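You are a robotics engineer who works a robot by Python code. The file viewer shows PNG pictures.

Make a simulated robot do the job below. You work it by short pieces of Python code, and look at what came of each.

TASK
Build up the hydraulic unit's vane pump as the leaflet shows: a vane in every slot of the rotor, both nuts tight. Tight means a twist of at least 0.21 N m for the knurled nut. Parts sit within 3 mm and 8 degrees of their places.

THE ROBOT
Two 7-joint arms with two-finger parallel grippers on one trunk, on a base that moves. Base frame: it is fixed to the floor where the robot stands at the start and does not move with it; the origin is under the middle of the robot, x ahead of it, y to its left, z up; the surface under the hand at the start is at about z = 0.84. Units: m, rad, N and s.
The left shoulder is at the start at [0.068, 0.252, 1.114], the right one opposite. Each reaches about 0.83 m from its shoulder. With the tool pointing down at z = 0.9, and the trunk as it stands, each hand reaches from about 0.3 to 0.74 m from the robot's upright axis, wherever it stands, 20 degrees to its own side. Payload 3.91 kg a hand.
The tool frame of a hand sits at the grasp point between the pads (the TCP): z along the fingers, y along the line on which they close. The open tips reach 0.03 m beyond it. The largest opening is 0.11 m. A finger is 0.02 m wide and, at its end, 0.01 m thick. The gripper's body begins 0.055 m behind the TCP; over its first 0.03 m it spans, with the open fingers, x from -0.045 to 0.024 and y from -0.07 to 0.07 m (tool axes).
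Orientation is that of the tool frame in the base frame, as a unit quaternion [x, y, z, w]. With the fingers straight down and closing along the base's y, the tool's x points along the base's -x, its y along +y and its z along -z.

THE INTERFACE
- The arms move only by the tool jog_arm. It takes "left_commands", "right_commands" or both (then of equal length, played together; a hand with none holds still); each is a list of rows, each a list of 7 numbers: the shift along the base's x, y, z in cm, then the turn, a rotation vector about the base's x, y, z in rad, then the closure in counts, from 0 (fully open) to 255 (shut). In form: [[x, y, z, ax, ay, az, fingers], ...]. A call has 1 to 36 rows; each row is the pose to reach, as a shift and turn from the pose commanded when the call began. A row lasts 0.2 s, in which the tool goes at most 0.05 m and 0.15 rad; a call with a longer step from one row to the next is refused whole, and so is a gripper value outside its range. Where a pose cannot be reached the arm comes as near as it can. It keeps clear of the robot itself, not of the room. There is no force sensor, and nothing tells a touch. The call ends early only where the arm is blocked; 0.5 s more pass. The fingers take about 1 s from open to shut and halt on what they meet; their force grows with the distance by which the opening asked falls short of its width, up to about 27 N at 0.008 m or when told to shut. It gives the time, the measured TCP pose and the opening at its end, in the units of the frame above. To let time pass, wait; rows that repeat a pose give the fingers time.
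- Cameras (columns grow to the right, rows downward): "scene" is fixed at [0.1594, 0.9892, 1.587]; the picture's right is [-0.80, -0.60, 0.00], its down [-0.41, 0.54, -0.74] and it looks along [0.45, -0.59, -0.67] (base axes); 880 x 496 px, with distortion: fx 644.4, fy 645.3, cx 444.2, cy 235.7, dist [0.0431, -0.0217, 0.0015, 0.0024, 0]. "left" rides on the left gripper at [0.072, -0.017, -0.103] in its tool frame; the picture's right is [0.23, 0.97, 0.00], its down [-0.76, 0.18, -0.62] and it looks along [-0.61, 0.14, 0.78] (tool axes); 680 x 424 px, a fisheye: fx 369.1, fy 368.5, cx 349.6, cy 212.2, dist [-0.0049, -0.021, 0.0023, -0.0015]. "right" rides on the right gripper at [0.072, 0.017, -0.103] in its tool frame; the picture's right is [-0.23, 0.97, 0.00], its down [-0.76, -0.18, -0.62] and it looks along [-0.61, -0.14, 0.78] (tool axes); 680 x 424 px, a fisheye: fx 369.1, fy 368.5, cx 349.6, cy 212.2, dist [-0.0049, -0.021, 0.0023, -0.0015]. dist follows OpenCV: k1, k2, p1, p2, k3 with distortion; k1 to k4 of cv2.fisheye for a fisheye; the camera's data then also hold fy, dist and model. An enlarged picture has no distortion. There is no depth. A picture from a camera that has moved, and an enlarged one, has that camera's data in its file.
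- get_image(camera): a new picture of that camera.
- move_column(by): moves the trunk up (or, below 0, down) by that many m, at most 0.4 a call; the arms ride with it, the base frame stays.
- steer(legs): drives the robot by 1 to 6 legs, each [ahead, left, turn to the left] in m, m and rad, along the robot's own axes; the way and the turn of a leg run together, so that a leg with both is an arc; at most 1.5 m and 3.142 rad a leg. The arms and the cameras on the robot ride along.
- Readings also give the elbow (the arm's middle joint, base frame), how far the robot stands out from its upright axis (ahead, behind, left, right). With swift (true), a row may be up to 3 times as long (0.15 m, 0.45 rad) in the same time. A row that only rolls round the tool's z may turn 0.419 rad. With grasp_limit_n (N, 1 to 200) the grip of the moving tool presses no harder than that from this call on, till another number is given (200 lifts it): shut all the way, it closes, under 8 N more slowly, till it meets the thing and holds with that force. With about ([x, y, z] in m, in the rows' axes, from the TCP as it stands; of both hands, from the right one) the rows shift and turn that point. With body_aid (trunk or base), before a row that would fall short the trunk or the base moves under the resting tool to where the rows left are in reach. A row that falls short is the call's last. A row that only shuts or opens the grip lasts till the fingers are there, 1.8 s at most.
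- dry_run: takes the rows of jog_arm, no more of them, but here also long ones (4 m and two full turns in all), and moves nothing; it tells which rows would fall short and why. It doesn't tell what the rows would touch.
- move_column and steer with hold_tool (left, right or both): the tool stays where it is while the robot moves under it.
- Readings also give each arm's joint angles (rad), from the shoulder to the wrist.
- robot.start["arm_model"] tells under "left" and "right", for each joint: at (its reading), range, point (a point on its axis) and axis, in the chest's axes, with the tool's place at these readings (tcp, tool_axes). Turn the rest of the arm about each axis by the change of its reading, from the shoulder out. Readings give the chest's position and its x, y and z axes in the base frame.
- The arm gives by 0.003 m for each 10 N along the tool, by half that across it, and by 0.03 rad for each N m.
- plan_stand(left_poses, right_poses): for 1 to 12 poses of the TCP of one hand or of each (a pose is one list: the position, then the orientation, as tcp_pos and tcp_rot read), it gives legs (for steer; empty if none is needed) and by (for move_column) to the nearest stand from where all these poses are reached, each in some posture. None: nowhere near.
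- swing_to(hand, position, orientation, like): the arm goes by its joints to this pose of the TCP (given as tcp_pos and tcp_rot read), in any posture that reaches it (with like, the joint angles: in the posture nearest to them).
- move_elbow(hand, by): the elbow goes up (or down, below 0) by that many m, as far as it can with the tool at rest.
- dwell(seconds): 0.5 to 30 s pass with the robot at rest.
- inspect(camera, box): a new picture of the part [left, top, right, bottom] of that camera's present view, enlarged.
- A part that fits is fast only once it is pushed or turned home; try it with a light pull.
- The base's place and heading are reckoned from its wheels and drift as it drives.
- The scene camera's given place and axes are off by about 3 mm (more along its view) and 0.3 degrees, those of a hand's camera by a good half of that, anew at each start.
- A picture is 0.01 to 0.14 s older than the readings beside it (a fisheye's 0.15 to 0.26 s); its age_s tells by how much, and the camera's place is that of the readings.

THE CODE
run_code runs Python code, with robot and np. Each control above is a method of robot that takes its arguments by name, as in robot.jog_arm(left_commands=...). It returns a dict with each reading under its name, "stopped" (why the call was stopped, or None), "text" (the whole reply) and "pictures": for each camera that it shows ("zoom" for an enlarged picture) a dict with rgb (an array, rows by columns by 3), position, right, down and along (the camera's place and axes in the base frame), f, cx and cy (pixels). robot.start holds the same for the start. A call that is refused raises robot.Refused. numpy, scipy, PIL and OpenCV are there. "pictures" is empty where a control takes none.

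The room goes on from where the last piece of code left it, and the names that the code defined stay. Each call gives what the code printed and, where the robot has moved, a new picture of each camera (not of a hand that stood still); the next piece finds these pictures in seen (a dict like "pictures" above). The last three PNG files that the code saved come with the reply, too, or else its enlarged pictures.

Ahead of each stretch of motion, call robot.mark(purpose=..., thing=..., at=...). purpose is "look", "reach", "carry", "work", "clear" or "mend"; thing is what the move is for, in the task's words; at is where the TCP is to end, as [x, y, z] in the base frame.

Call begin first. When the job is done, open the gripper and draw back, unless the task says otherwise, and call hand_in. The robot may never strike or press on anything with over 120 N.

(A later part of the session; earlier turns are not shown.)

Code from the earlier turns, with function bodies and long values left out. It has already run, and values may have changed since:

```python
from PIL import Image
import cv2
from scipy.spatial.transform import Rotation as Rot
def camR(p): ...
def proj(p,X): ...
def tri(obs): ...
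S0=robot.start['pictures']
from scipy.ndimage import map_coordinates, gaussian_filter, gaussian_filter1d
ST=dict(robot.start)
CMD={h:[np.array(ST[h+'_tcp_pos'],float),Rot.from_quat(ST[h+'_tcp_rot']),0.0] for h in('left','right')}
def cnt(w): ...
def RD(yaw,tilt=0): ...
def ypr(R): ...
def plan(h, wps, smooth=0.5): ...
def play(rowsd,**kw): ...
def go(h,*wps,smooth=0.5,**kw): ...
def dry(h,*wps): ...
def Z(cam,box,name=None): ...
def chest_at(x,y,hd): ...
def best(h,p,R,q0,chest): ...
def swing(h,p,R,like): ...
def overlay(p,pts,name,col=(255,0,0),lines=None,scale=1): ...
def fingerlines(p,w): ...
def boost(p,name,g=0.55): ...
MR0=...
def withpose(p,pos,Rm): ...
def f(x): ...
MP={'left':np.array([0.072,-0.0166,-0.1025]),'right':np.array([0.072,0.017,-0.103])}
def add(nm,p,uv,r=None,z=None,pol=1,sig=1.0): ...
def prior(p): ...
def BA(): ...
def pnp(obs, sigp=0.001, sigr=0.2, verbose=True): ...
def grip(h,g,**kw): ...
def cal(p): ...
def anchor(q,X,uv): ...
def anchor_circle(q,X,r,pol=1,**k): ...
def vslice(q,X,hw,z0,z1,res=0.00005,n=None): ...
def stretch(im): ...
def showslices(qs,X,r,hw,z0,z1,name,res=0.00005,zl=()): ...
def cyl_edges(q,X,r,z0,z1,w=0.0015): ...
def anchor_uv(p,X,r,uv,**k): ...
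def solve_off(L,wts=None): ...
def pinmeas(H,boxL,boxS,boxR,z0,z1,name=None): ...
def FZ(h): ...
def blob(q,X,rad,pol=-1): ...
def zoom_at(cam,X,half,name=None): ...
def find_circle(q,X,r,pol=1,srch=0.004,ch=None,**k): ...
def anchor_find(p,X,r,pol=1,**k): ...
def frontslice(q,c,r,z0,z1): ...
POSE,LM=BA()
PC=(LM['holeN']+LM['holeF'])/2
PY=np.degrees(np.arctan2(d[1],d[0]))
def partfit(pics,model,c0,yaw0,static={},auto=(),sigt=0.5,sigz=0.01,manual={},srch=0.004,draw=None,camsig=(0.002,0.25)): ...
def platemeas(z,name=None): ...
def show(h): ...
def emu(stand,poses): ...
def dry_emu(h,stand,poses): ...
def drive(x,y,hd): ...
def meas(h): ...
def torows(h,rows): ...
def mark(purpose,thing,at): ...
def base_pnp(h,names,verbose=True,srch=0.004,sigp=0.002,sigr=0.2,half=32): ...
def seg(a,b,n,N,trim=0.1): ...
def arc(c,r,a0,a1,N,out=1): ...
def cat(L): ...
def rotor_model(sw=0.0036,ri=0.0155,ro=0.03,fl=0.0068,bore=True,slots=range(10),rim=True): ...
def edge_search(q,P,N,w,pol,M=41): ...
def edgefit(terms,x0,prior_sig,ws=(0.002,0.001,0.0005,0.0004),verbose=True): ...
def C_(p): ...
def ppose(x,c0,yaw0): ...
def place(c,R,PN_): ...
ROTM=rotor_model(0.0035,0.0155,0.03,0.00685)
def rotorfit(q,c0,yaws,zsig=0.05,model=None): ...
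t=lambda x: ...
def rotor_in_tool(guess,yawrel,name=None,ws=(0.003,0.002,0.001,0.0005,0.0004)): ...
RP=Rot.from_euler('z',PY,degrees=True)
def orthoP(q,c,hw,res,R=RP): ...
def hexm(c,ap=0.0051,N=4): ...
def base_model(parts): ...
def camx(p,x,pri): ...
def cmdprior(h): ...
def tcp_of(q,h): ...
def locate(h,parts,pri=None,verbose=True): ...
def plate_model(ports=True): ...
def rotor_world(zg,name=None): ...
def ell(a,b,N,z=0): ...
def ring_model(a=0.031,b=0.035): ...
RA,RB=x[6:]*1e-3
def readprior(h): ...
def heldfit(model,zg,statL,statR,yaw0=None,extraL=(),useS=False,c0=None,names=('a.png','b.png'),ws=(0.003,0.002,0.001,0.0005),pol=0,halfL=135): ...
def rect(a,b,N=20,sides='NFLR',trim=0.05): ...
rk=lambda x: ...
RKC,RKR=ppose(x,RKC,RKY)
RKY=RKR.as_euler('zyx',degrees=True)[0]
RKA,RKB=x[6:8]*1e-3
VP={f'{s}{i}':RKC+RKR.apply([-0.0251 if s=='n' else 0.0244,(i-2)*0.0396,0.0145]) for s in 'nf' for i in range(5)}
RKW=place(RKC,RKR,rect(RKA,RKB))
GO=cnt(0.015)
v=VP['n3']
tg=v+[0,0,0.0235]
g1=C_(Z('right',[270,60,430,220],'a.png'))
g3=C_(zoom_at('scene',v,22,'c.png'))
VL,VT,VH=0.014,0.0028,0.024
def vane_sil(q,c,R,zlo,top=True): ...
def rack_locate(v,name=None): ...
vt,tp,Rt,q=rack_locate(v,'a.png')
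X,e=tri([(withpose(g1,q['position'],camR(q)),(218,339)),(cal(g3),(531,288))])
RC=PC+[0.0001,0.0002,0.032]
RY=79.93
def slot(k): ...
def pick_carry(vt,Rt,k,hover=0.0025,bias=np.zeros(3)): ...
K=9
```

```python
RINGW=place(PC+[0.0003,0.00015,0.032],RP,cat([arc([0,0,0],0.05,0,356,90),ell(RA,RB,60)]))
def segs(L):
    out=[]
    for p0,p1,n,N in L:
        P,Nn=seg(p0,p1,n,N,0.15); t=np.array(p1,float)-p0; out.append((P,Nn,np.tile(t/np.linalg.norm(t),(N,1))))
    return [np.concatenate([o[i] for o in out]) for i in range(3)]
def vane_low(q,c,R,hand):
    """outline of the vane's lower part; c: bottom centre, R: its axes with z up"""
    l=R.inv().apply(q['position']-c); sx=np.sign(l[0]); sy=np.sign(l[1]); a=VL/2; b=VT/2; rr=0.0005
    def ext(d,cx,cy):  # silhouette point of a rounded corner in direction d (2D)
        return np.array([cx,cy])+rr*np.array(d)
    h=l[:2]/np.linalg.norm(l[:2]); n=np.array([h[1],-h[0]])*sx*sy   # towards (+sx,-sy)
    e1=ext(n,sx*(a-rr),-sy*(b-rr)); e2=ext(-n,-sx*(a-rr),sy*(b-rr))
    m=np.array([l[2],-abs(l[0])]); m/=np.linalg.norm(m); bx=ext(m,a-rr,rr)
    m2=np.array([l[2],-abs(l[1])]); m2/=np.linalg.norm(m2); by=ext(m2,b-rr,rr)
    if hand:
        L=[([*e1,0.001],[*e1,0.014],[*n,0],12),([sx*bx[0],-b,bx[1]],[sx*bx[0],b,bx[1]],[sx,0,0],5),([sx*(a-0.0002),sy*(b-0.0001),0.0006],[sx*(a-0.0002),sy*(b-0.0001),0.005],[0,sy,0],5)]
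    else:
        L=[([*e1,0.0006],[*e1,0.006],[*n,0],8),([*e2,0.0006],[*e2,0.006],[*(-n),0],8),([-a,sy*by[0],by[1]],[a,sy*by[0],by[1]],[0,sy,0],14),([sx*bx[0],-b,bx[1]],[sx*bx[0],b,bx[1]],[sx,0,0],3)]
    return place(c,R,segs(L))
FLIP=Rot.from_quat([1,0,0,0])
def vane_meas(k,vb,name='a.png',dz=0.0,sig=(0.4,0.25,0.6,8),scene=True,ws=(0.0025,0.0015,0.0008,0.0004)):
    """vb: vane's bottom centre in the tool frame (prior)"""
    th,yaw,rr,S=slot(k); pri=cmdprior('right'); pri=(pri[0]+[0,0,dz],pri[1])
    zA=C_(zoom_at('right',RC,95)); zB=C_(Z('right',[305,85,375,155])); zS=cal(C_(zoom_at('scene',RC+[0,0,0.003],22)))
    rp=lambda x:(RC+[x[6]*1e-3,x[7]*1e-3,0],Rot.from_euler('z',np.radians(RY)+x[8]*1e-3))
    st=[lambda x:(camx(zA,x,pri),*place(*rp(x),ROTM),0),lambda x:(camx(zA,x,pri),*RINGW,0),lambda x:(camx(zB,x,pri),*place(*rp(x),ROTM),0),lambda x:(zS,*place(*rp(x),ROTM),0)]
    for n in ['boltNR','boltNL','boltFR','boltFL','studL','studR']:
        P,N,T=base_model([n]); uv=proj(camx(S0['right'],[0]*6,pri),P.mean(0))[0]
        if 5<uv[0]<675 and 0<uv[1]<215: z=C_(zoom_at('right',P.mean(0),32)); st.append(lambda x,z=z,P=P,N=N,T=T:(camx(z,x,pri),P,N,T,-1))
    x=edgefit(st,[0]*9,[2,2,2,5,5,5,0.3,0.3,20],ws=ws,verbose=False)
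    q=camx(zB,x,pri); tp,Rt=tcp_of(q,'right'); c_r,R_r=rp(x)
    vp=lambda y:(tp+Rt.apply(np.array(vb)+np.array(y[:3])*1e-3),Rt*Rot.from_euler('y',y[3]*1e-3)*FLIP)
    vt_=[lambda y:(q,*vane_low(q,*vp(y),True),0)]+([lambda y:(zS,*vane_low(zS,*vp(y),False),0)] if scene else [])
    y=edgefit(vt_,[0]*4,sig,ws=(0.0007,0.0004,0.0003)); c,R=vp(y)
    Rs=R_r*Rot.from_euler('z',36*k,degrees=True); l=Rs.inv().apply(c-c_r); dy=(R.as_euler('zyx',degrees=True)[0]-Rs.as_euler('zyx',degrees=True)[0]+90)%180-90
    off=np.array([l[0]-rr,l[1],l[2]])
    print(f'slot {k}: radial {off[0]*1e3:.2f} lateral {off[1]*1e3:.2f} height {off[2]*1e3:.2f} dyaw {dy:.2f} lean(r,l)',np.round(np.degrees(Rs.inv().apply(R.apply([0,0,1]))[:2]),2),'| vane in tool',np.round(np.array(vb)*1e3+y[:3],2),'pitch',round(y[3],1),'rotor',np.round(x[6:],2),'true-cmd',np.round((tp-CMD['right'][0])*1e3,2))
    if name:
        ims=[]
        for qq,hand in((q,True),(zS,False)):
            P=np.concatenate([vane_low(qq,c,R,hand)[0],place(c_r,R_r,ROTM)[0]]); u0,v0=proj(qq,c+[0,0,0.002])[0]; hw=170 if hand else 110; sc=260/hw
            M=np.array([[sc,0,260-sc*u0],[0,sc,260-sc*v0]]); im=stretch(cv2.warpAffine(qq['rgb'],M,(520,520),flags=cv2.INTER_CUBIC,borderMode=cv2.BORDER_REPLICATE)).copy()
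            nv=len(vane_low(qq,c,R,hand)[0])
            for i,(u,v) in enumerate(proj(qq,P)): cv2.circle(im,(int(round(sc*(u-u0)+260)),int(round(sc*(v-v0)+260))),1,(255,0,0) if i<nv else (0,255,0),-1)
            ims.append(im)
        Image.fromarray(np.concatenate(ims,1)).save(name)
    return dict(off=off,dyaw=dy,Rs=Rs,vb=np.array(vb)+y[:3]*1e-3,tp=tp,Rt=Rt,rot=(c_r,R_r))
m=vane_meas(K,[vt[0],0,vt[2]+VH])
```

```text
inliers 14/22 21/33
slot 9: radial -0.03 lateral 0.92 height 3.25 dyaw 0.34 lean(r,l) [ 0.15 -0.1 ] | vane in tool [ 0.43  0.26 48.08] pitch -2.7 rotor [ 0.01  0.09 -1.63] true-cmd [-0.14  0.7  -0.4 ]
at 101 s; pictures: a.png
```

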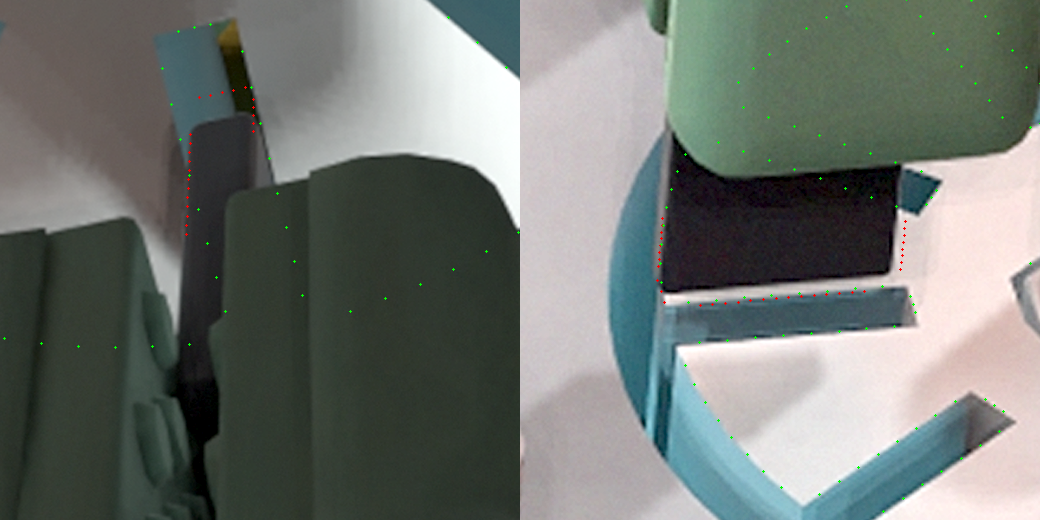

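```python
def edge_score(q,P,N,T,d=0.00025):
    if 'g' not in q['_c']: q['_c']['g']=gaussian_filter(np.log(q['rgb'].astype(float).mean(2)+6),0.8)
    g=q['_c']['g']; a=proj(q,P); t=proj(q,P+T*1e-4)-a; t/=np.linalg.norm(t,axis=1,keepdims=True); n=np.stack([-t[:,1],t[:,0]],1); n*=np.sign(((proj(q,P+N*1e-4)-a)*n).sum(1))[:,None]
    px=d*q['f']/np.linalg.norm(P.mean(0)-q['position']); s=lambda uv:map_coordinates(g,[uv[:,1],uv[:,0]],order=1,mode='nearest')
    i,o=s(a-n*px),s(a+n*px); return np.clip(o-i,-0.3,0.5),i
def vane_fit(q,zS,tp,Rt,vb,sig,scene=True,freeL=False,rng=(1.0,0.6,2.0)):
    global VL
    L0=VL
    def vp(y):
        global VL
        VL=L0+y[4]*1e-3; return tp+Rt.apply(np.array(vb)+np.array(y[:3])*1e-3),Rt*Rot.from_euler('y',y[3]*1e-3)*FLIP
    cams=[(q,True)]+([(zS,False)] if scene else []); best=None
    base=[(qq,vane_low(qq,*vp([0]*5),h)) for qq,h in cams]
    for dx in np.arange(-rng[0],rng[0]+.01,0.2):
        for dy in np.arange(-rng[1],rng[1]+.01,0.15):
            for dz in np.arange(-rng[2],rng[2]+.01,0.25):
                d=Rt.apply([dx*1e-3,dy*1e-3,dz*1e-3]); sc=sum(edge_score(qq,P+d,N,T)[0].sum() for qq,(P,N,T) in base)-0.15*((dx/sig[0])**2+(dy/sig[1])**2+(dz/sig[2])**2)
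                if best is None or sc>best[0]: best=(sc,[dx,dy,dz,0,0])
    terms=[(lambda y,qq=qq,h=h:(qq,*vane_low(qq,*vp(y),h),1)) for qq,h in cams]
    y=edgefit(terms,best[1],list(sig)+[0.6 if freeL else 1e-3],ws=(0.0006,0.0004,0.0003)); c,R=vp(y); VL=L0+(y[4]*1e-3 if freeL else 0)
    return y,c,R
def vane_meas(k,vb,name='a.png',dz=0.0,sig=(0.5,0.3,0.8,8),scene=True,ws=(0.0025,0.0015,0.0008,0.0004),fit=True,**kw):
    th,yaw,rr,S=slot(k); pri=cmdprior('right'); pri=(pri[0]+[0,0,dz],pri[1])
    zA=C_(zoom_at('right',RC,95)); zB=C_(Z('right',[305,85,375,155])); zS=cal(C_(zoom_at('scene',RC+[0,0,0.003],22)))
    rp=lambda x:(RC+[x[6]*1e-3,x[7]*1e-3,0],Rot.from_euler('z',np.radians(RY)+x[8]*1e-3))
    st=[lambda x:(camx(zA,x,pri),*place(*rp(x),ROTM),0),lambda x:(camx(zA,x,pri),*RINGW,0),lambda x:(camx(zB,x,pri),*place(*rp(x),ROTM),0),lambda x:(zS,*place(*rp(x),ROTM),0)]
    for n in ['boltNR','boltNL','boltFR','boltFL','studL','studR']:
        P,N,T=base_model([n]); uv=proj(camx(S0['right'],[0]*6,pri),P.mean(0))[0]
        if 5<uv[0]<675 and 0<uv[1]<215: z=C_(zoom_at('right',P.mean(0),32)); st.append(lambda x,z=z,P=P,N=N,T=T:(camx(z,x,pri),P,N,T,-1))
    x=edgefit(st,[0]*9,[2,2,2,5,5,5,0.3,0.3,20],ws=ws,verbose=False)
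    q=camx(zB,x,pri); tp,Rt=tcp_of(q,'right'); c_r,R_r=rp(x)
    if fit: y,c,R=vane_fit(q,zS,tp,Rt,vb,sig,scene,**kw)
    else: y=np.zeros(5); c,R=tp+Rt.apply(vb),Rt*FLIP
    Rs=R_r*Rot.from_euler('z',36*k,degrees=True); l=Rs.inv().apply(c-c_r); dy=(R.as_euler('zyx',degrees=True)[0]-Rs.as_euler('zyx',degrees=True)[0]+90)%180-90
    off=np.array([l[0]-rr,l[1],l[2]])
    print(f'slot {k}: radial {off[0]*1e3:.2f} lateral {off[1]*1e3:.2f} height {off[2]*1e3:.2f} dyaw {dy:.2f} lean(r,l)',np.round(np.degrees(Rs.inv().apply(R.apply([0,0,1]))[:2]),2),'| vane in tool',np.round(np.array(vb)*1e3+y[:3],2),'pitch',round(y[3],1),'VL',round(VL*1e3,2),'rotor',np.round(x[6:],2),'true-cmd',np.round((tp-CMD['right'][0])*1e3,2))
    if name:
        ims=[]
        for qq,hand in((q,True),(zS,False)):
            P=np.concatenate([vane_low(qq,c,R,hand)[0],place(c_r,R_r,ROTM)[0]]); u0,v0=proj(qq,np.r_[c[:2],max(c[2],RC[2])+0.002])[0]; hw=170 if hand else 110; sc=260/hw
            if hand: u0,v0=340,340
            M=np.array([[sc,0,260-sc*u0],[0,sc,260-sc*v0]]); im=stretch(cv2.warpAffine(qq['rgb'],M,(520,520),flags=cv2.INTER_CUBIC,borderMode=cv2.BORDER_REPLICATE)).copy()
            nv=len(vane_low(qq,c,R,hand)[0])
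            for i,(u,v) in enumerate(proj(qq,P)): cv2.circle(im,(int(round(sc*(u-u0)+260)),int(round(sc*(v-v0)+260))),1,(255,0,0) if i<nv else (0,255,0),-1)
            ims.append(im)
        Image.fromarray(np.concatenate(ims,1)).save(name)
    return dict(off=off,dyaw=dy,Rs=Rs,vb=np.array(vb)+y[:3]*1e-3,tp=tp,Rt=Rt,rot=(c_r,R_r))
VL=0.0136
m=vane_meas(K,[vt[0],0,vt[2]+0.0225],freeL=True)
```

```text
inliers 9/22 31/33
slot 9: radial 0.42 lateral 0.75 height 4.25 dyaw 0.34 lean(r,l) [ 0.02 -0.09] | vane in tool [ 0.19  0.09 47.07] pitch -4.5 VL 13.23 rotor [ 0.01  0.09 -1.54] true-cmd [-0.15  0.7  -0.4 ]
at 101 s; pictures: a.png
```

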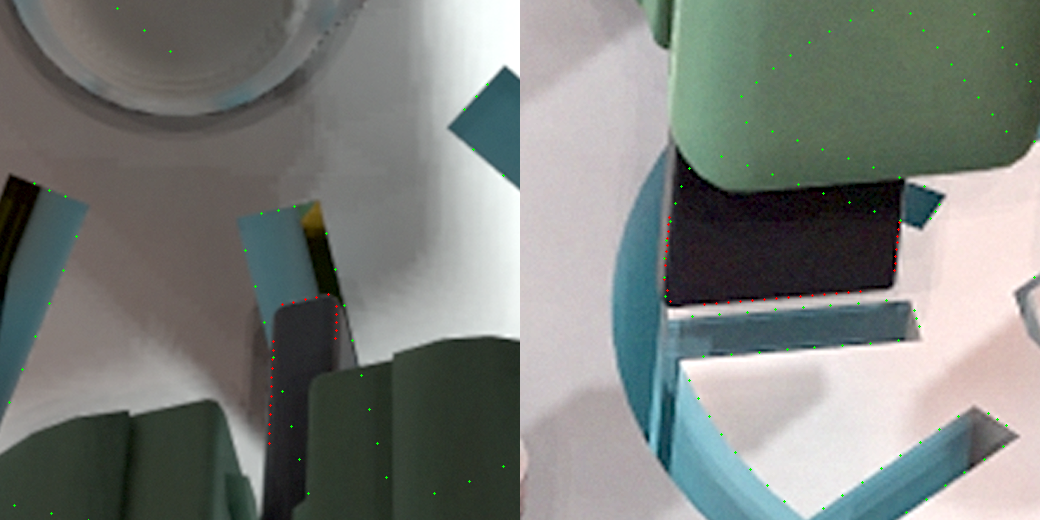

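```python
VL=0.0135; VH=0.022
def vane_enter(m,depth=0.002):
    o=m['off']; p=CMD['right'][0]-m['Rs'].apply([o[0],o[1],0]); R=Rot.from_euler('z',-m['dyaw'],degrees=True)*CMD['right'][1]
    return go('right',dict(p=p+[0,0,-(o[2]-0.0015)*0.7],R=R,t=0.25),dict(p=p+[0,0,-o[2]-depth],v=0.015),smooth=0.2)
r=vane_enter(m)
m2=vane_meas(K,m['vb'],fit=False)
```

```text
right t 101.8 pos [0.525  0.3297 0.9473] ypr 43.88 [-0.09  0.21] w 0.002 | meas-cmd mm [ 1.66 -1.36  0.37] deg [0.21 0.08 0.29] q [2.082, -0.038, -1.511, 1.438, -1.564, 1.628, -2.606] stopped None
slot 9: radial 0.49 lateral -0.55 height -0.42 dyaw -0.20 lean(r,l) [ 0.24 -0.03] | vane in tool [ 0.19  0.09 47.07] pitch 0.0 VL 13.5 rotor [ 0.    0.09 -1.39] true-cmd [0.48 0.62 1.17]
at 102 s; pictures: scene, right, a.png
```

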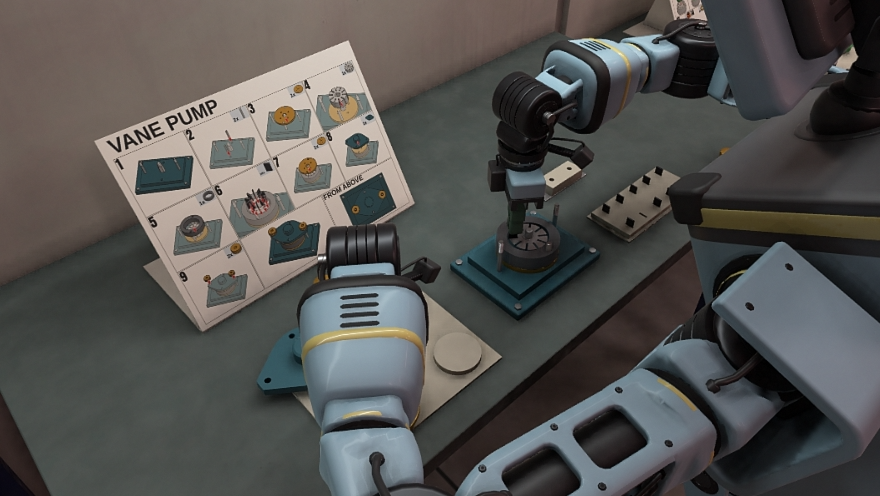

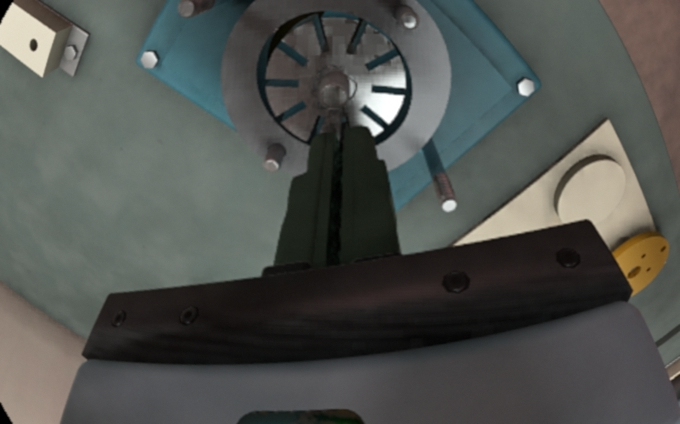

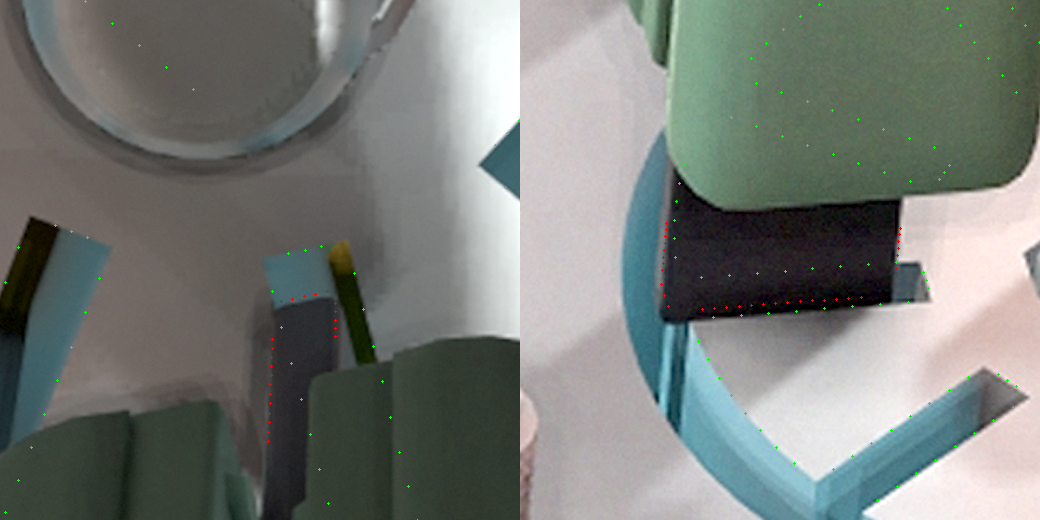

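```python
def vane_slide(m,extra=0.0003):
    o=m['off']; p=CMD['right'][0]; d=-m['Rs'].apply([o[0]*0.7,o[1]+np.sign(o[1])*extra,0]); d2=-m['Rs'].apply([o[0]*0.7,o[1],0])
    return go('right',dict(p=p+d,t=0.4),dict(p=p+d2+[0,0,-0.0015],t=0.2),smooth=0.2)
r=vane_slide(m2)
m2=vane_meas(K,m['vb'],fit=False)
```

```text
right t 102.8 pos [0.524  0.3294 0.9458] ypr 43.66 [-0.08  0.21] w 0.002 | meas-cmd mm [ 1.29 -1.82  0.37] deg [0.21 0.08 0.07] q [2.08, -0.037, -1.515, 1.442, -1.566, 1.627, -2.602] stopped None
slot 9: radial 0.01 lateral 0.30 height -2.91 dyaw -0.22 lean(r,l) [ 0.24 -0.02] | vane in tool [ 0.19  0.09 47.07] pitch 0.0 VL 13.5 rotor [-0.    0.1  -1.11] true-cmd [0.16 0.76 0.19]
at 103 s; pictures: scene, a.png
```

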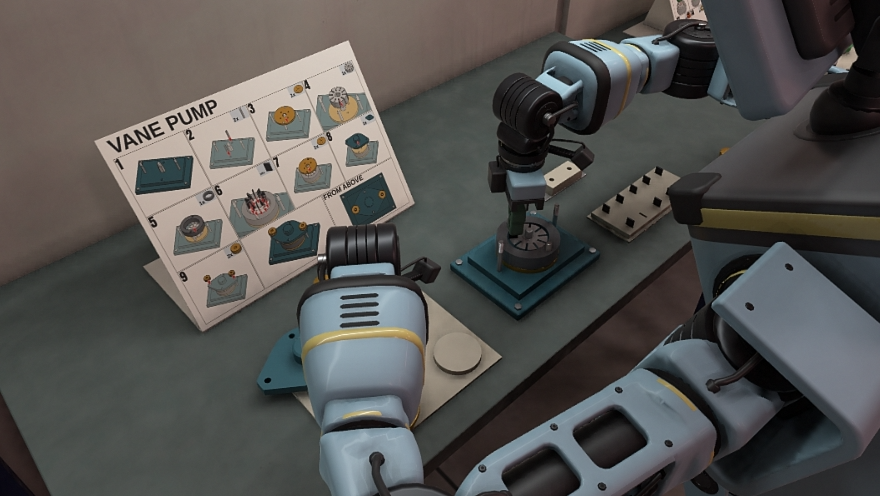

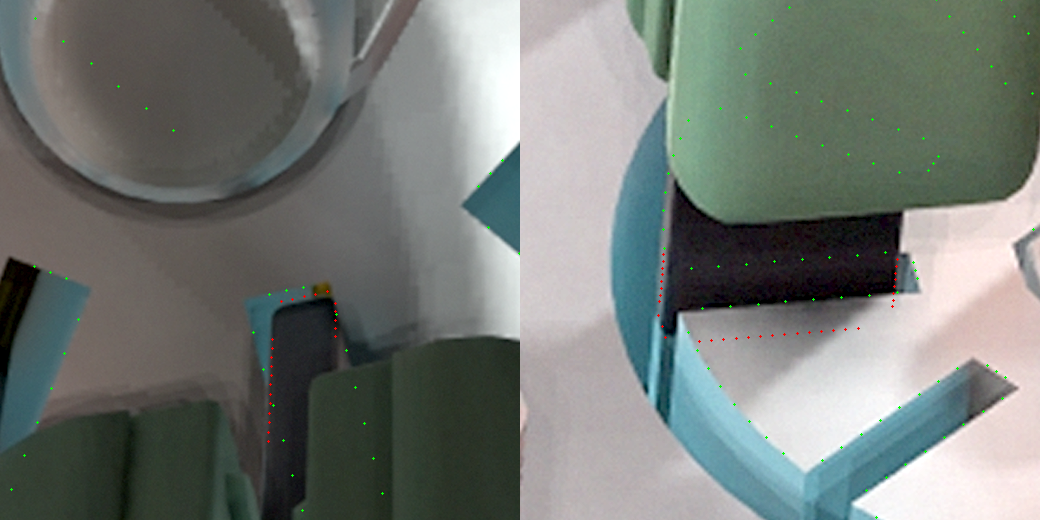

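```python
def vane_home(m,lift=0.985):
    o=m['off']; p=CMD['right'][0]-m['Rs'].apply([0,o[1]*0.5,0]); pz=p+[0,0,-(m['vb'][2]-0.0327-0.0015+o[2])]
    return [dict(p=pz,v=0.03),dict(t=0.15),dict(g=GO,t=0.15),dict(t=0.35),dict(p=[p[0],p[1],lift],v=0.14)]
r=go('right',*vane_home(m2),smooth=0.3)
h2=C_(zoom_at('right',RC,85,'b.png')); h3=C_(zoom_at('scene',RC+[0,0,0.005],22,'c.png'))
```

```text
right t 105.6 pos [0.5245 0.3298 0.9865] ypr 43.77 [-0.19  0.17] w 0.0147 | meas-cmd mm [ 1.69 -1.31  1.5 ] deg [0.17 0.19 0.18] q [2.14, -0.045, -1.463, 1.421, -1.515, 1.684, -2.609] stopped None
at 106 s; pictures: scene, right, b.png, c.png
```

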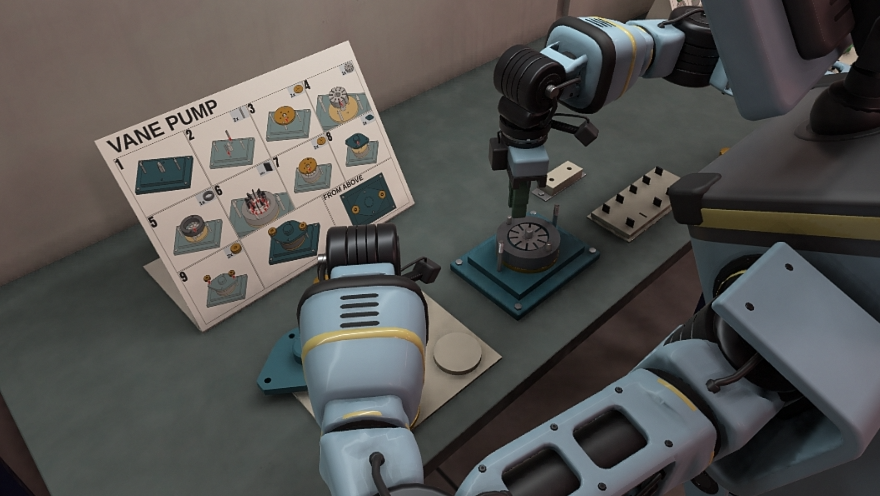

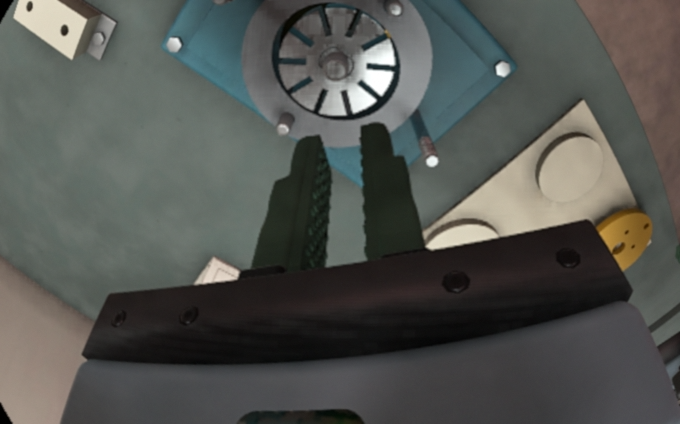

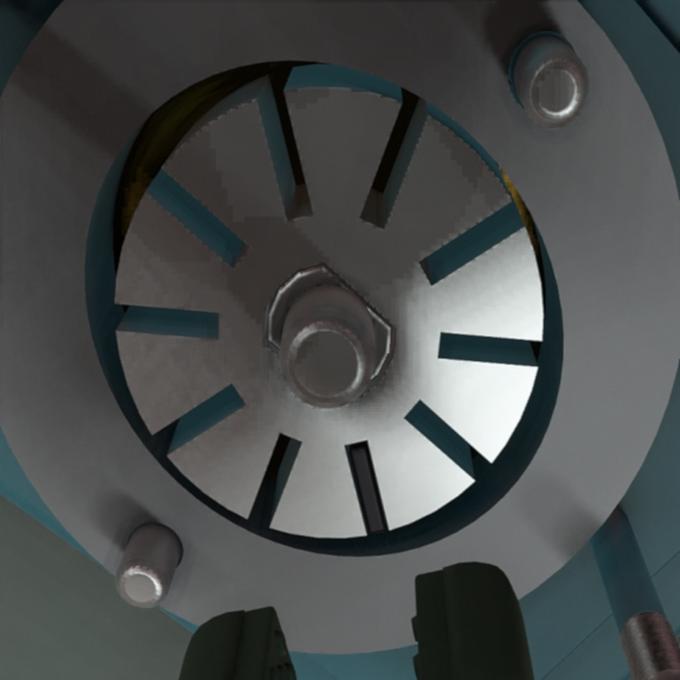

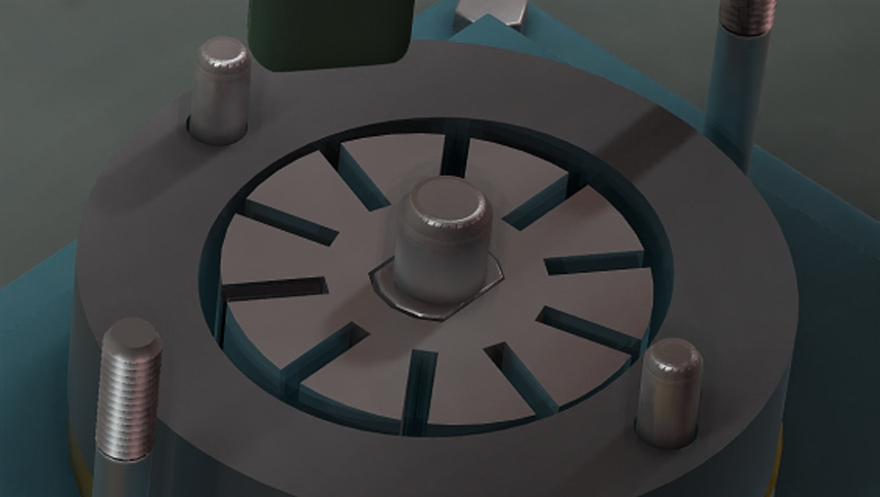

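```python
def to_vane(n,pre=[]):
    v=VP[n]; tg=v+[0,0,0.0245]+BIASR; p=CMD['right'][0]; y0=ypr(CMD['right'][1])[0]
    mark('reach','vane',tg); mid=p*0.5+tg*0.5; mid[2]=0.982
    W=pre+[dict(p=mid,R=RD(y0+(RKY-y0)*0.6),g=GO,v=0.22),dict(p=tg+[0,0,0.04],R=RD(RKY),v=0.22),dict(p=tg,v=0.09)]
    r=go('right',*W,smooth=0.35); return v
BIASR=np.array([0,0.001,-0.0008])
v=to_vane('n4'); vt,tp,Rt,q=rack_locate(v,'b.png')
assert abs(vt[1])<0.004 and abs(vt[0])<0.003 and 0.022<vt[2]<0.0275
K=8; r=pick_carry(vt,Rt,K,bias=np.array([0.0001,0.0007,0]))
m=vane_meas(K,[vt[0],0.0001,vt[2]+VH])
```

```text
right t 108.5 pos [0.4084 0.1371 0.8913] ypr -10.04 [0.01 0.11] w 0.0147 | meas-cmd mm [ 0.77 -2.25  0.46] deg [ 0.11 -0.01  0.11] q [1.983, 0.63, -1.592, 2.222, -1.672, 1.555, -1.548] stopped None
 inliers 36/120 17/120 34/120 20/120 25/30
true-cmd [ 0.2  -0.46  0.77] ypr (np.float64(-10.21), array([-0.37, -0.25])) vane in slot [ 0.51  1.48 -1.06] vane top in tool mm [-0.54  1.04 24.46]
right t 108.9 pos [0.4093 0.1383 0.8919] ypr -10.04 [0.01 0.11] w 0.0021 | meas-cmd mm [ 1.49 -2.08  1.06] deg [ 0.11 -0.01  0.11] q [1.983, 0.627, -1.592, 2.218, -1.672, 1.555, -1.55] stopped None
right t 111.8 pos [0.5303 0.3148 0.9513] ypr 7.63 [0. 0.] w 0.0023 | meas-cmd mm [ 2.11 -2.6   0.87] deg [ 0.   0.  -0.3] q [2.112, -0.003, -1.536, 1.454, -1.534, 1.611, -1.997] stopped None
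 inliers 13/22 29/33
slot 8: radial -0.80 lateral -2.02 height 2.39 dyaw -0.09 lean(r,l) [0.09 0.27] | vane in tool [ 0.09  0.08 47.22] pitch -3.9 VL 13.5 rotor [-0.    0.12 -0.74] true-cmd [ 0.44 -1.04  0.64]
at 112 s; pictures: scene, right, b.png, a.png
```

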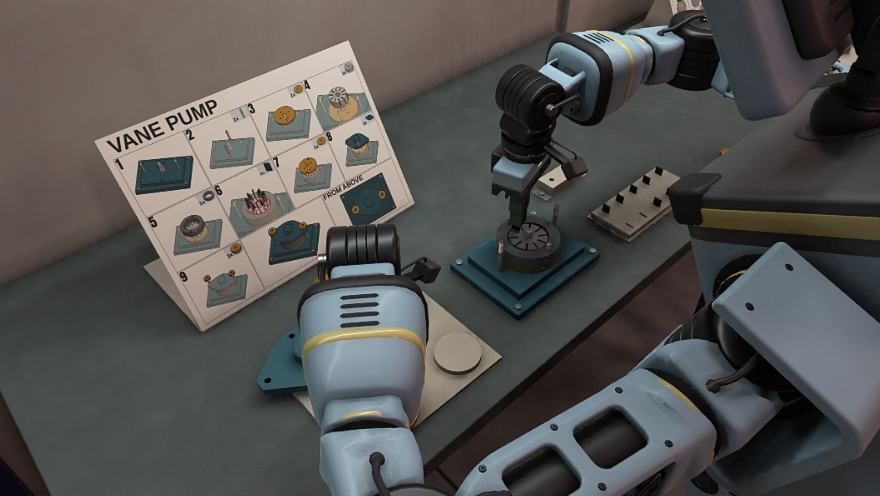

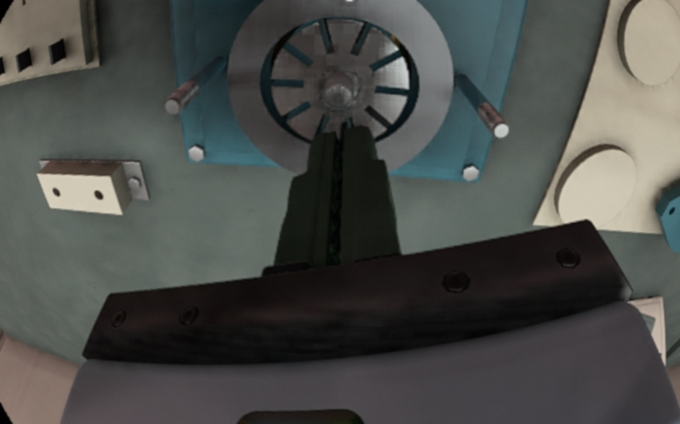

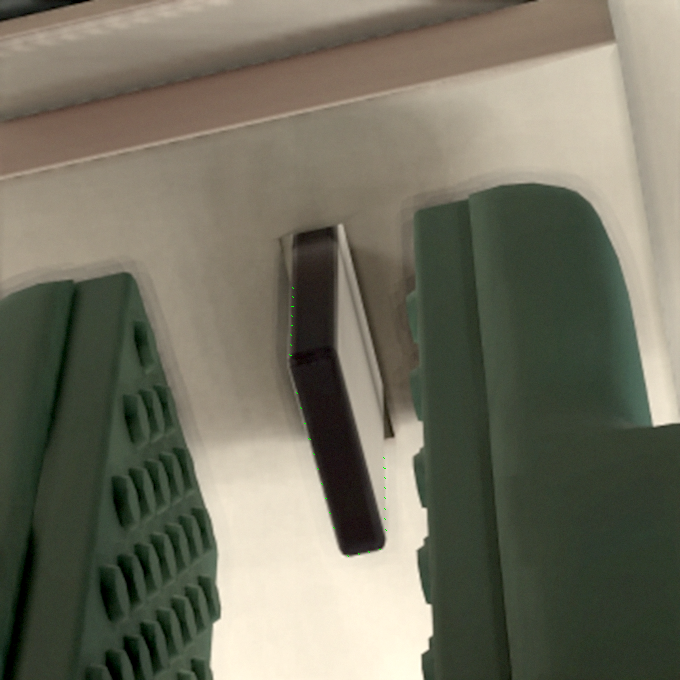

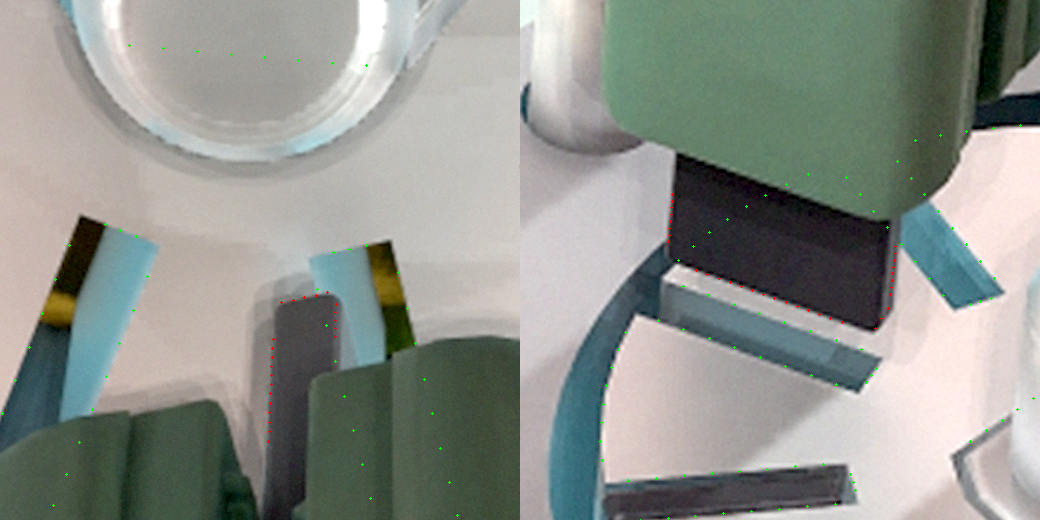

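```python
def vane_enter(m,A=0.0007):
    o=m['off']; s=-np.sign(o[1]) or 1; L=m['Rs'].apply([0,s,0]); p=CMD['right'][0]-m['Rs'].apply([o[0],o[1],0])-[0,0,o[2]]; R=Rot.from_euler('z',-m['dyaw']*0.8,degrees=True)*CMD['right'][1]
    a0=-min(A,abs(o[1])+0.0004); up=np.array([0,0,1.])
    pts=[(a0,min(o[2],0.0012)),(a0,-0.0010),(0,-0.0015),(A,-0.0018),(0.0001,-0.0032)]
    if o[2]>0.0035: pts=[(a0,o[2]*0.7)]+pts
    return play({'right':[[p+L*a+up*z,R,255.] for a,z in pts]})
r=vane_enter(m)
m2=vane_meas(K,m['vb'],fit=False)
```

```text
right t 113.0 pos [0.5296 0.3194 0.9467] ypr 7.74 [0. 0.] w 0.0023 | meas-cmd mm [ 0.92 -0.21  1.86] deg [ 0.    0.   -0.26] q [2.105, -0.012, -1.543, 1.445, -1.541, 1.604, -1.997] stopped None
slot 8: radial 0.26 lateral 0.30 height -2.37 dyaw -0.44 lean(r,l) [0.35 0.34] | vane in tool [ 0.09  0.08 47.22] pitch 0.0 VL 13.5 rotor [-0.07  0.33  4.77] true-cmd [ 0.6  -0.41  1.46]
at 113 s; pictures: scene, right, a.png
```

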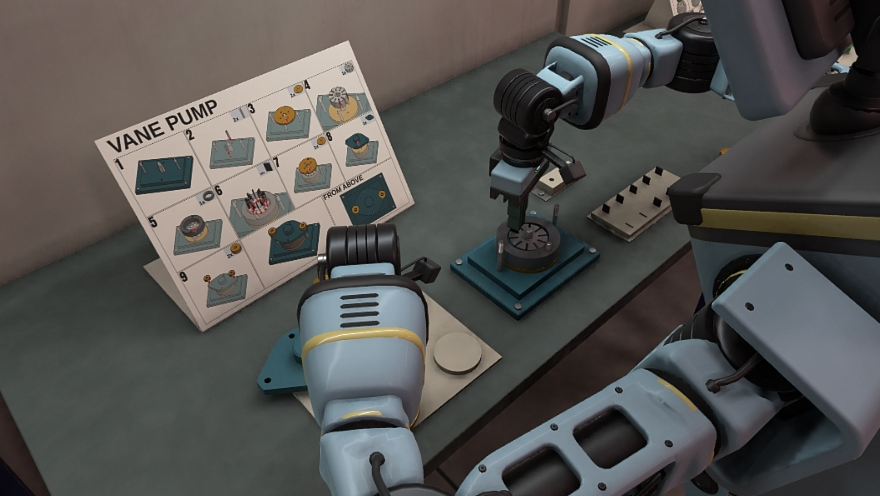

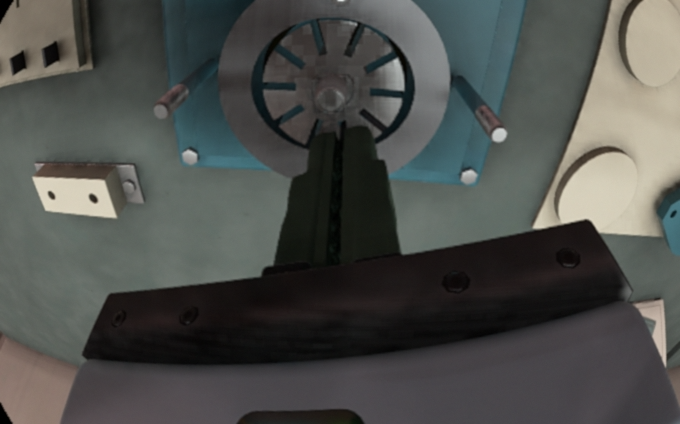

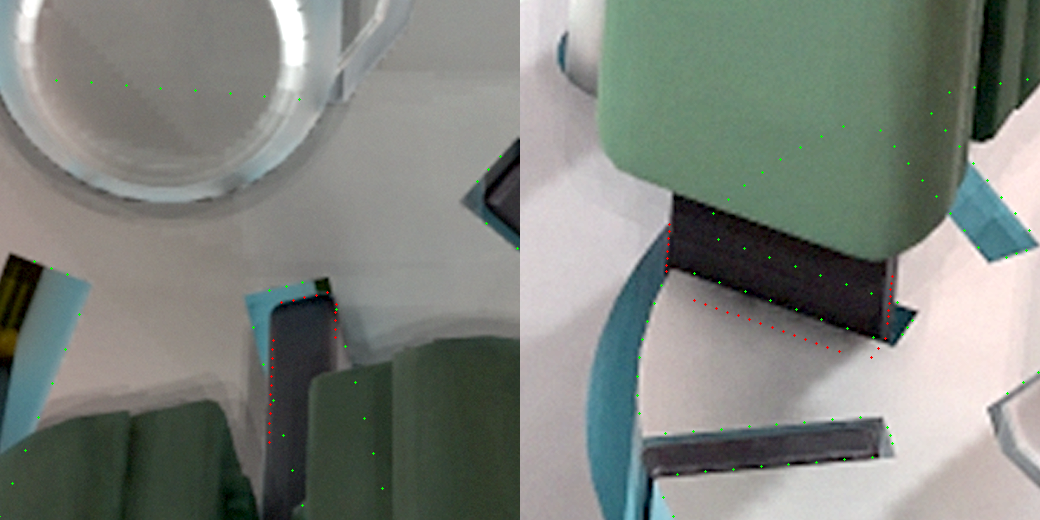

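```python
def vane_home(m):
    o=m['off']; p=CMD['right'][0]-m['Rs'].apply([0,o[1]*0.5,0]); pz=p+[0,0,-(m['vb'][2]-0.0327-0.0015+o[2])]
    return go('right',dict(p=pz,v=0.03),dict(t=0.1),dict(g=GO,t=0.1),dict(t=0.1),smooth=0.2)
def clear_studs(rows,low):
    P=np.array([r_[0] for r_ in rows]); P=np.concatenate([np.linspace(a,b,8) for a,b in zip(P[:-1],P[1:])]); out=9
    for n in('studL','studR'):
        near=np.linalg.norm(P[:,:2]-LM[n][:2],axis=1)<0.028
        if near.any(): out=min(out,(P[near,2]-low-LM[n][2]).min())
    return out
def to_vane(n):
    v=VP[n]; tg=v+[0,0,0.0245]+BIASR; p=CMD['right'][0]; y0=ypr(CMD['right'][1])[0]
    mark('reach','vane',tg); mid=p*0.5+tg*0.5; mid[2]=0.98
    W=[dict(p=[p[0],p[1],0.982],v=0.14),dict(p=mid,R=RD(y0+(RKY-y0)*0.55),g=GO,v=0.22),dict(p=tg+[0,0,0.04],R=RD(RKY),v=0.22),dict(p=tg,v=0.09)]
    rows=plan('right',W,0.35); c=clear_studs(rows,0.0327); assert c>0.005,c
    play({'right':rows}); return v
def pick_carry(vt,Rt,k,hover=0.003,bias=np.zeros(3)):
    p=CMD['right'][0]+Rt.apply([0,vt[1],0])*(abs(vt[1])>0.0005)
    r=play({'right':[[p,CMD['right'][1],cnt(0.008)],[p,CMD['right'][1],255.]]}); assert 0.001<ST['right_gripper_width']<0.0035
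    th,yaw,rr,S=slot(k); R=RD(yaw); tg=S+[0,0,hover+VH]-R.apply([vt[0],0,vt[2]])-bias
    mark('carry','vane',tg-[0,0,0.016])
    mid=p*0.45+tg*0.55; mid[2]=0.992
    W=[dict(p=p+[0,0,0.02],v=0.08),dict(p=[p[0],p[1],0.945],v=0.2),dict(p=mid,R=RD(RKY+(yaw-RKY)*0.55),v=0.22),dict(p=[tg[0],tg[1],0.99],R=R,v=0.2),dict(p=tg,v=0.09)]
    rows=plan('right',W,0.4); c=clear_studs(rows,0.048); assert c>0.005,c
    return play({'right':rows})
def fetch(n,k):
    global vt,m,K
    v=to_vane(n); hs=zoom_at('scene',RC+[0,0,0.005],22,'c.png'); vt,tp,Rt,q=rack_locate(v,'b.png')
    assert abs(vt[1])<0.004 and abs(vt[0])<0.003 and 0.022<vt[2]<0.0275
    K=k; pick_carry(vt,Rt,k,bias=np.array([0.0003,0,0.0003]))
    m=vane_meas(k,[vt[0]+0.0002,0.0001,vt[2]+0.0223]); return m
BIASR=np.array([-0.0002,0.0014,-0.0006])
vane_home(m2); m=fetch('f4',7)
```

```text
right t 114.9 pos [0.5289 0.317  0.9357] ypr 7.63 [-0.11 -0.01] w 0.0148 | meas-cmd mm [ 0.19 -2.45  1.5 ] deg [-0.01  0.11 -0.37] q [2.087, -0.01, -1.555, 1.445, -1.555, 1.59, -1.998] stopped None
right t 117.4 pos [0.457  0.1295 0.8922] ypr -9.91 [-0.23  0.02] w 0.0148 | meas-cmd mm [ 0.81 -1.57  1.16] deg [0.02 0.23 0.23] q [1.995, 0.604, -1.587, 2.047, -1.651, 1.546, -1.7] stopped None
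 inliers 41/120 21/120 47/120 14/120 36/120 25/30
true-cmd [ 0.19 -0.4   2.06] ypr (np.float64(-9.97), array([-0.44, -0.25])) vane in slot [0.64 1.48 0.26] vane top in tool mm [-1.    0.63 25.95]
right t 118.1 pos [0.4577 0.1302 0.8901] ypr -9.91 [-0.23  0.02] w 0.0021 | meas-cmd mm [ 1.4  -1.49 -0.94] deg [0.02 0.23 0.23] q [1.995, 0.6, -1.587, 2.044, -1.651, 1.546, -1.7] stopped None
right t 120.8 pos [0.5256 0.3021 0.953 ] ypr -28.05 [-0.17  0.28] w 0.0021 | meas-cmd mm [ 0.53 -2.33  0.88] deg [0.28 0.17 0.02] q [2.122, 0.038, -1.538, 1.503, -1.524, 1.606, -1.361] stopped None
 inliers 17/22 18/33
slot 7: radial 0.32 lateral -0.81 height 4.80 dyaw -0.50 lean(r,l) [ 0.11 -0.03] | vane in tool [-0.05  0.15 45.66] pitch -3.7 VL 13.5 rotor [-0.05  0.39  6.59] true-cmd [ 1.21 -1.06 -0.19]
at 121 s; pictures: scene, right, c.png, b.png, a.png
```

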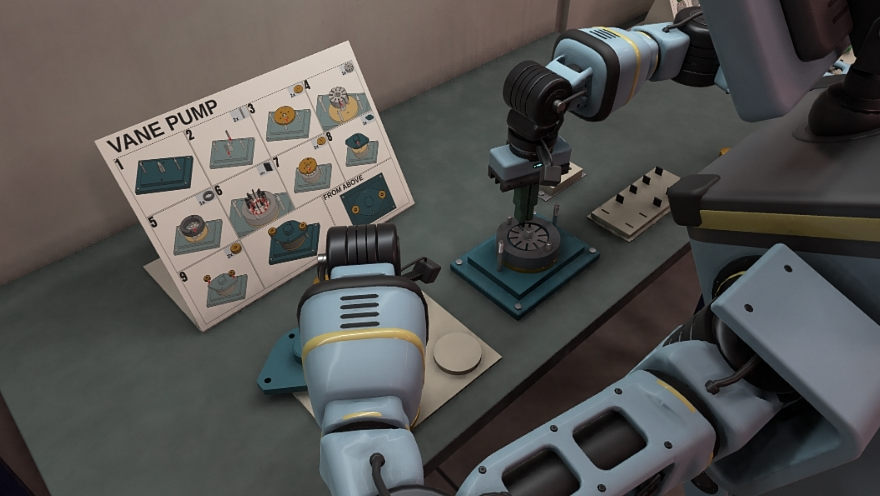

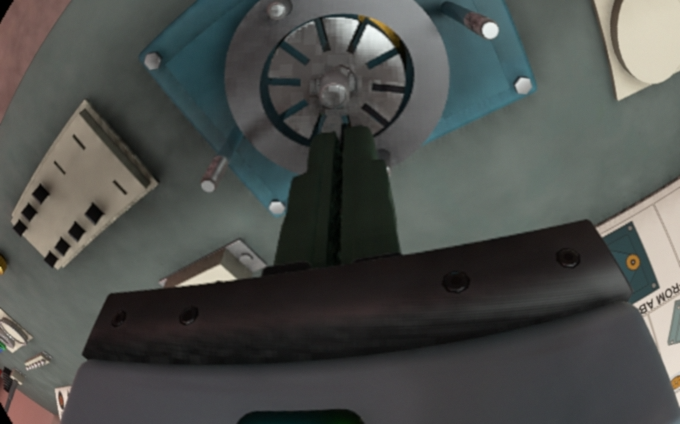

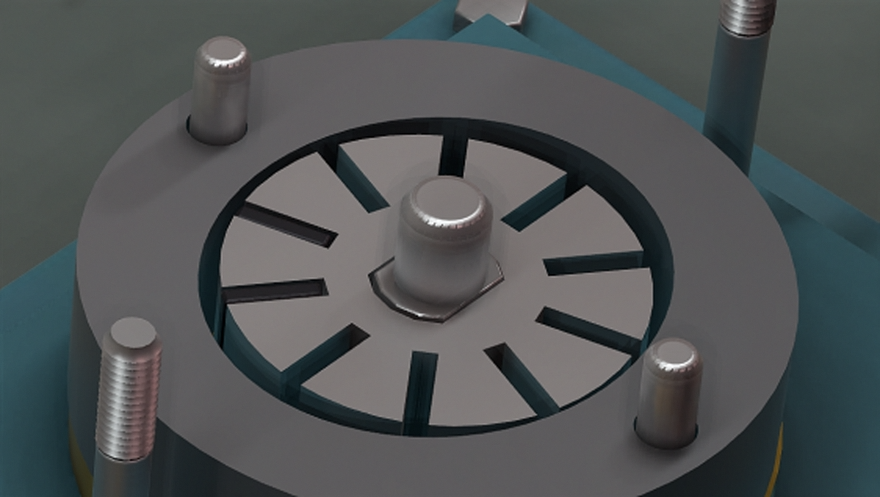

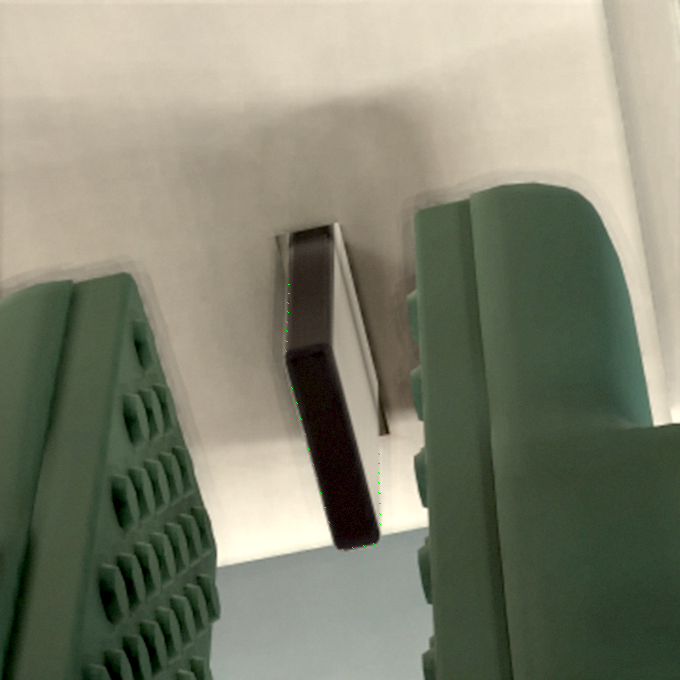

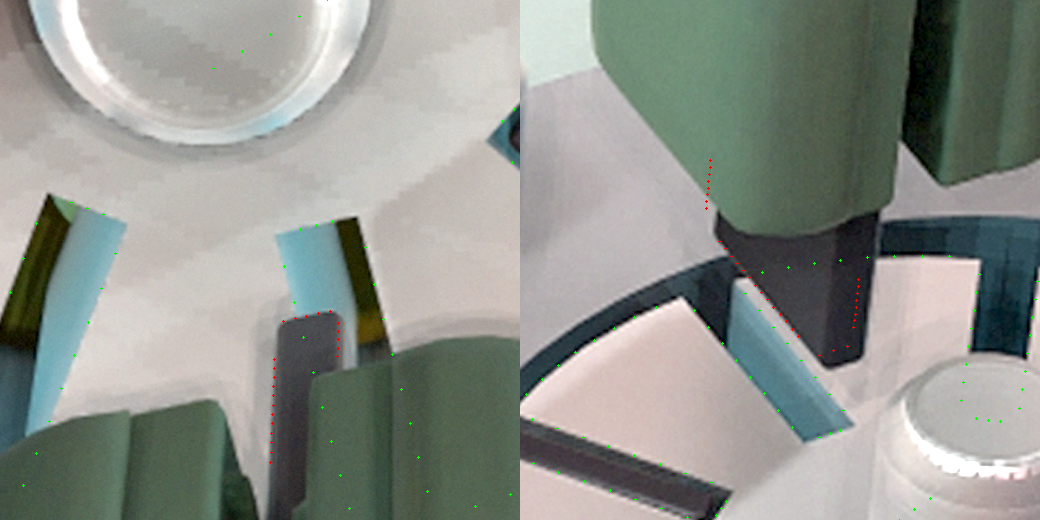

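```python
zB=C_(Z('right',[305,85,375,155])); zS=cal(C_(zoom_at('scene',RC+[0,0,0.003],22)))
qB=withpose(zB,m['tp']+m['Rt'].apply(MP['right']),(m['Rt']*MR0['right']).as_matrix())
def boxlines(c,R,h=0.012):
    a,b=VL/2,VT/2; C=np.array([[a,b,0],[a,-b,0],[-a,-b,0],[-a,b,0],[a,b,0]]); return [c+R.apply(C)]+[c+R.apply([p_,p_+[0,0,h]]) for p_ in C[:4]]
def cropview(q,X,hw,lines,size=660):
    u0,v0=proj(q,X)[0]; sc=size/2/hw; M=np.array([[sc,0,size/2-sc*u0],[0,sc,size/2-sc*v0]])
    im=stretch(cv2.warpAffine(q['rgb'],M,(size,size),flags=cv2.INTER_CUBIC,borderMode=cv2.BORDER_REPLICATE)).copy()
    for L,col in lines:
        for l in L: cv2.polylines(im,[np.round((proj(q,l)-[u0,v0])*sc+size/2).astype(np.int32)],False,col,1)
    return im
R=m['Rt']*FLIP; ims=[]
for q,hw in((qB,130),(zS,90)):
    ims.append(cropview(q,m['tp']+m['Rt'].apply([0,0,0.044]),hw,[(boxlines(m['tp']+m['Rt'].apply(m['vb']),R),(255,0,0)),(boxlines(m['tp']+m['Rt'].apply([-0.0008,0.0001,0.0474]),R),(0,255,0))]))
Image.fromarray(np.concatenate(ims,1)).save('a.png')
```

```text
at 121 s; pictures: a.png
```

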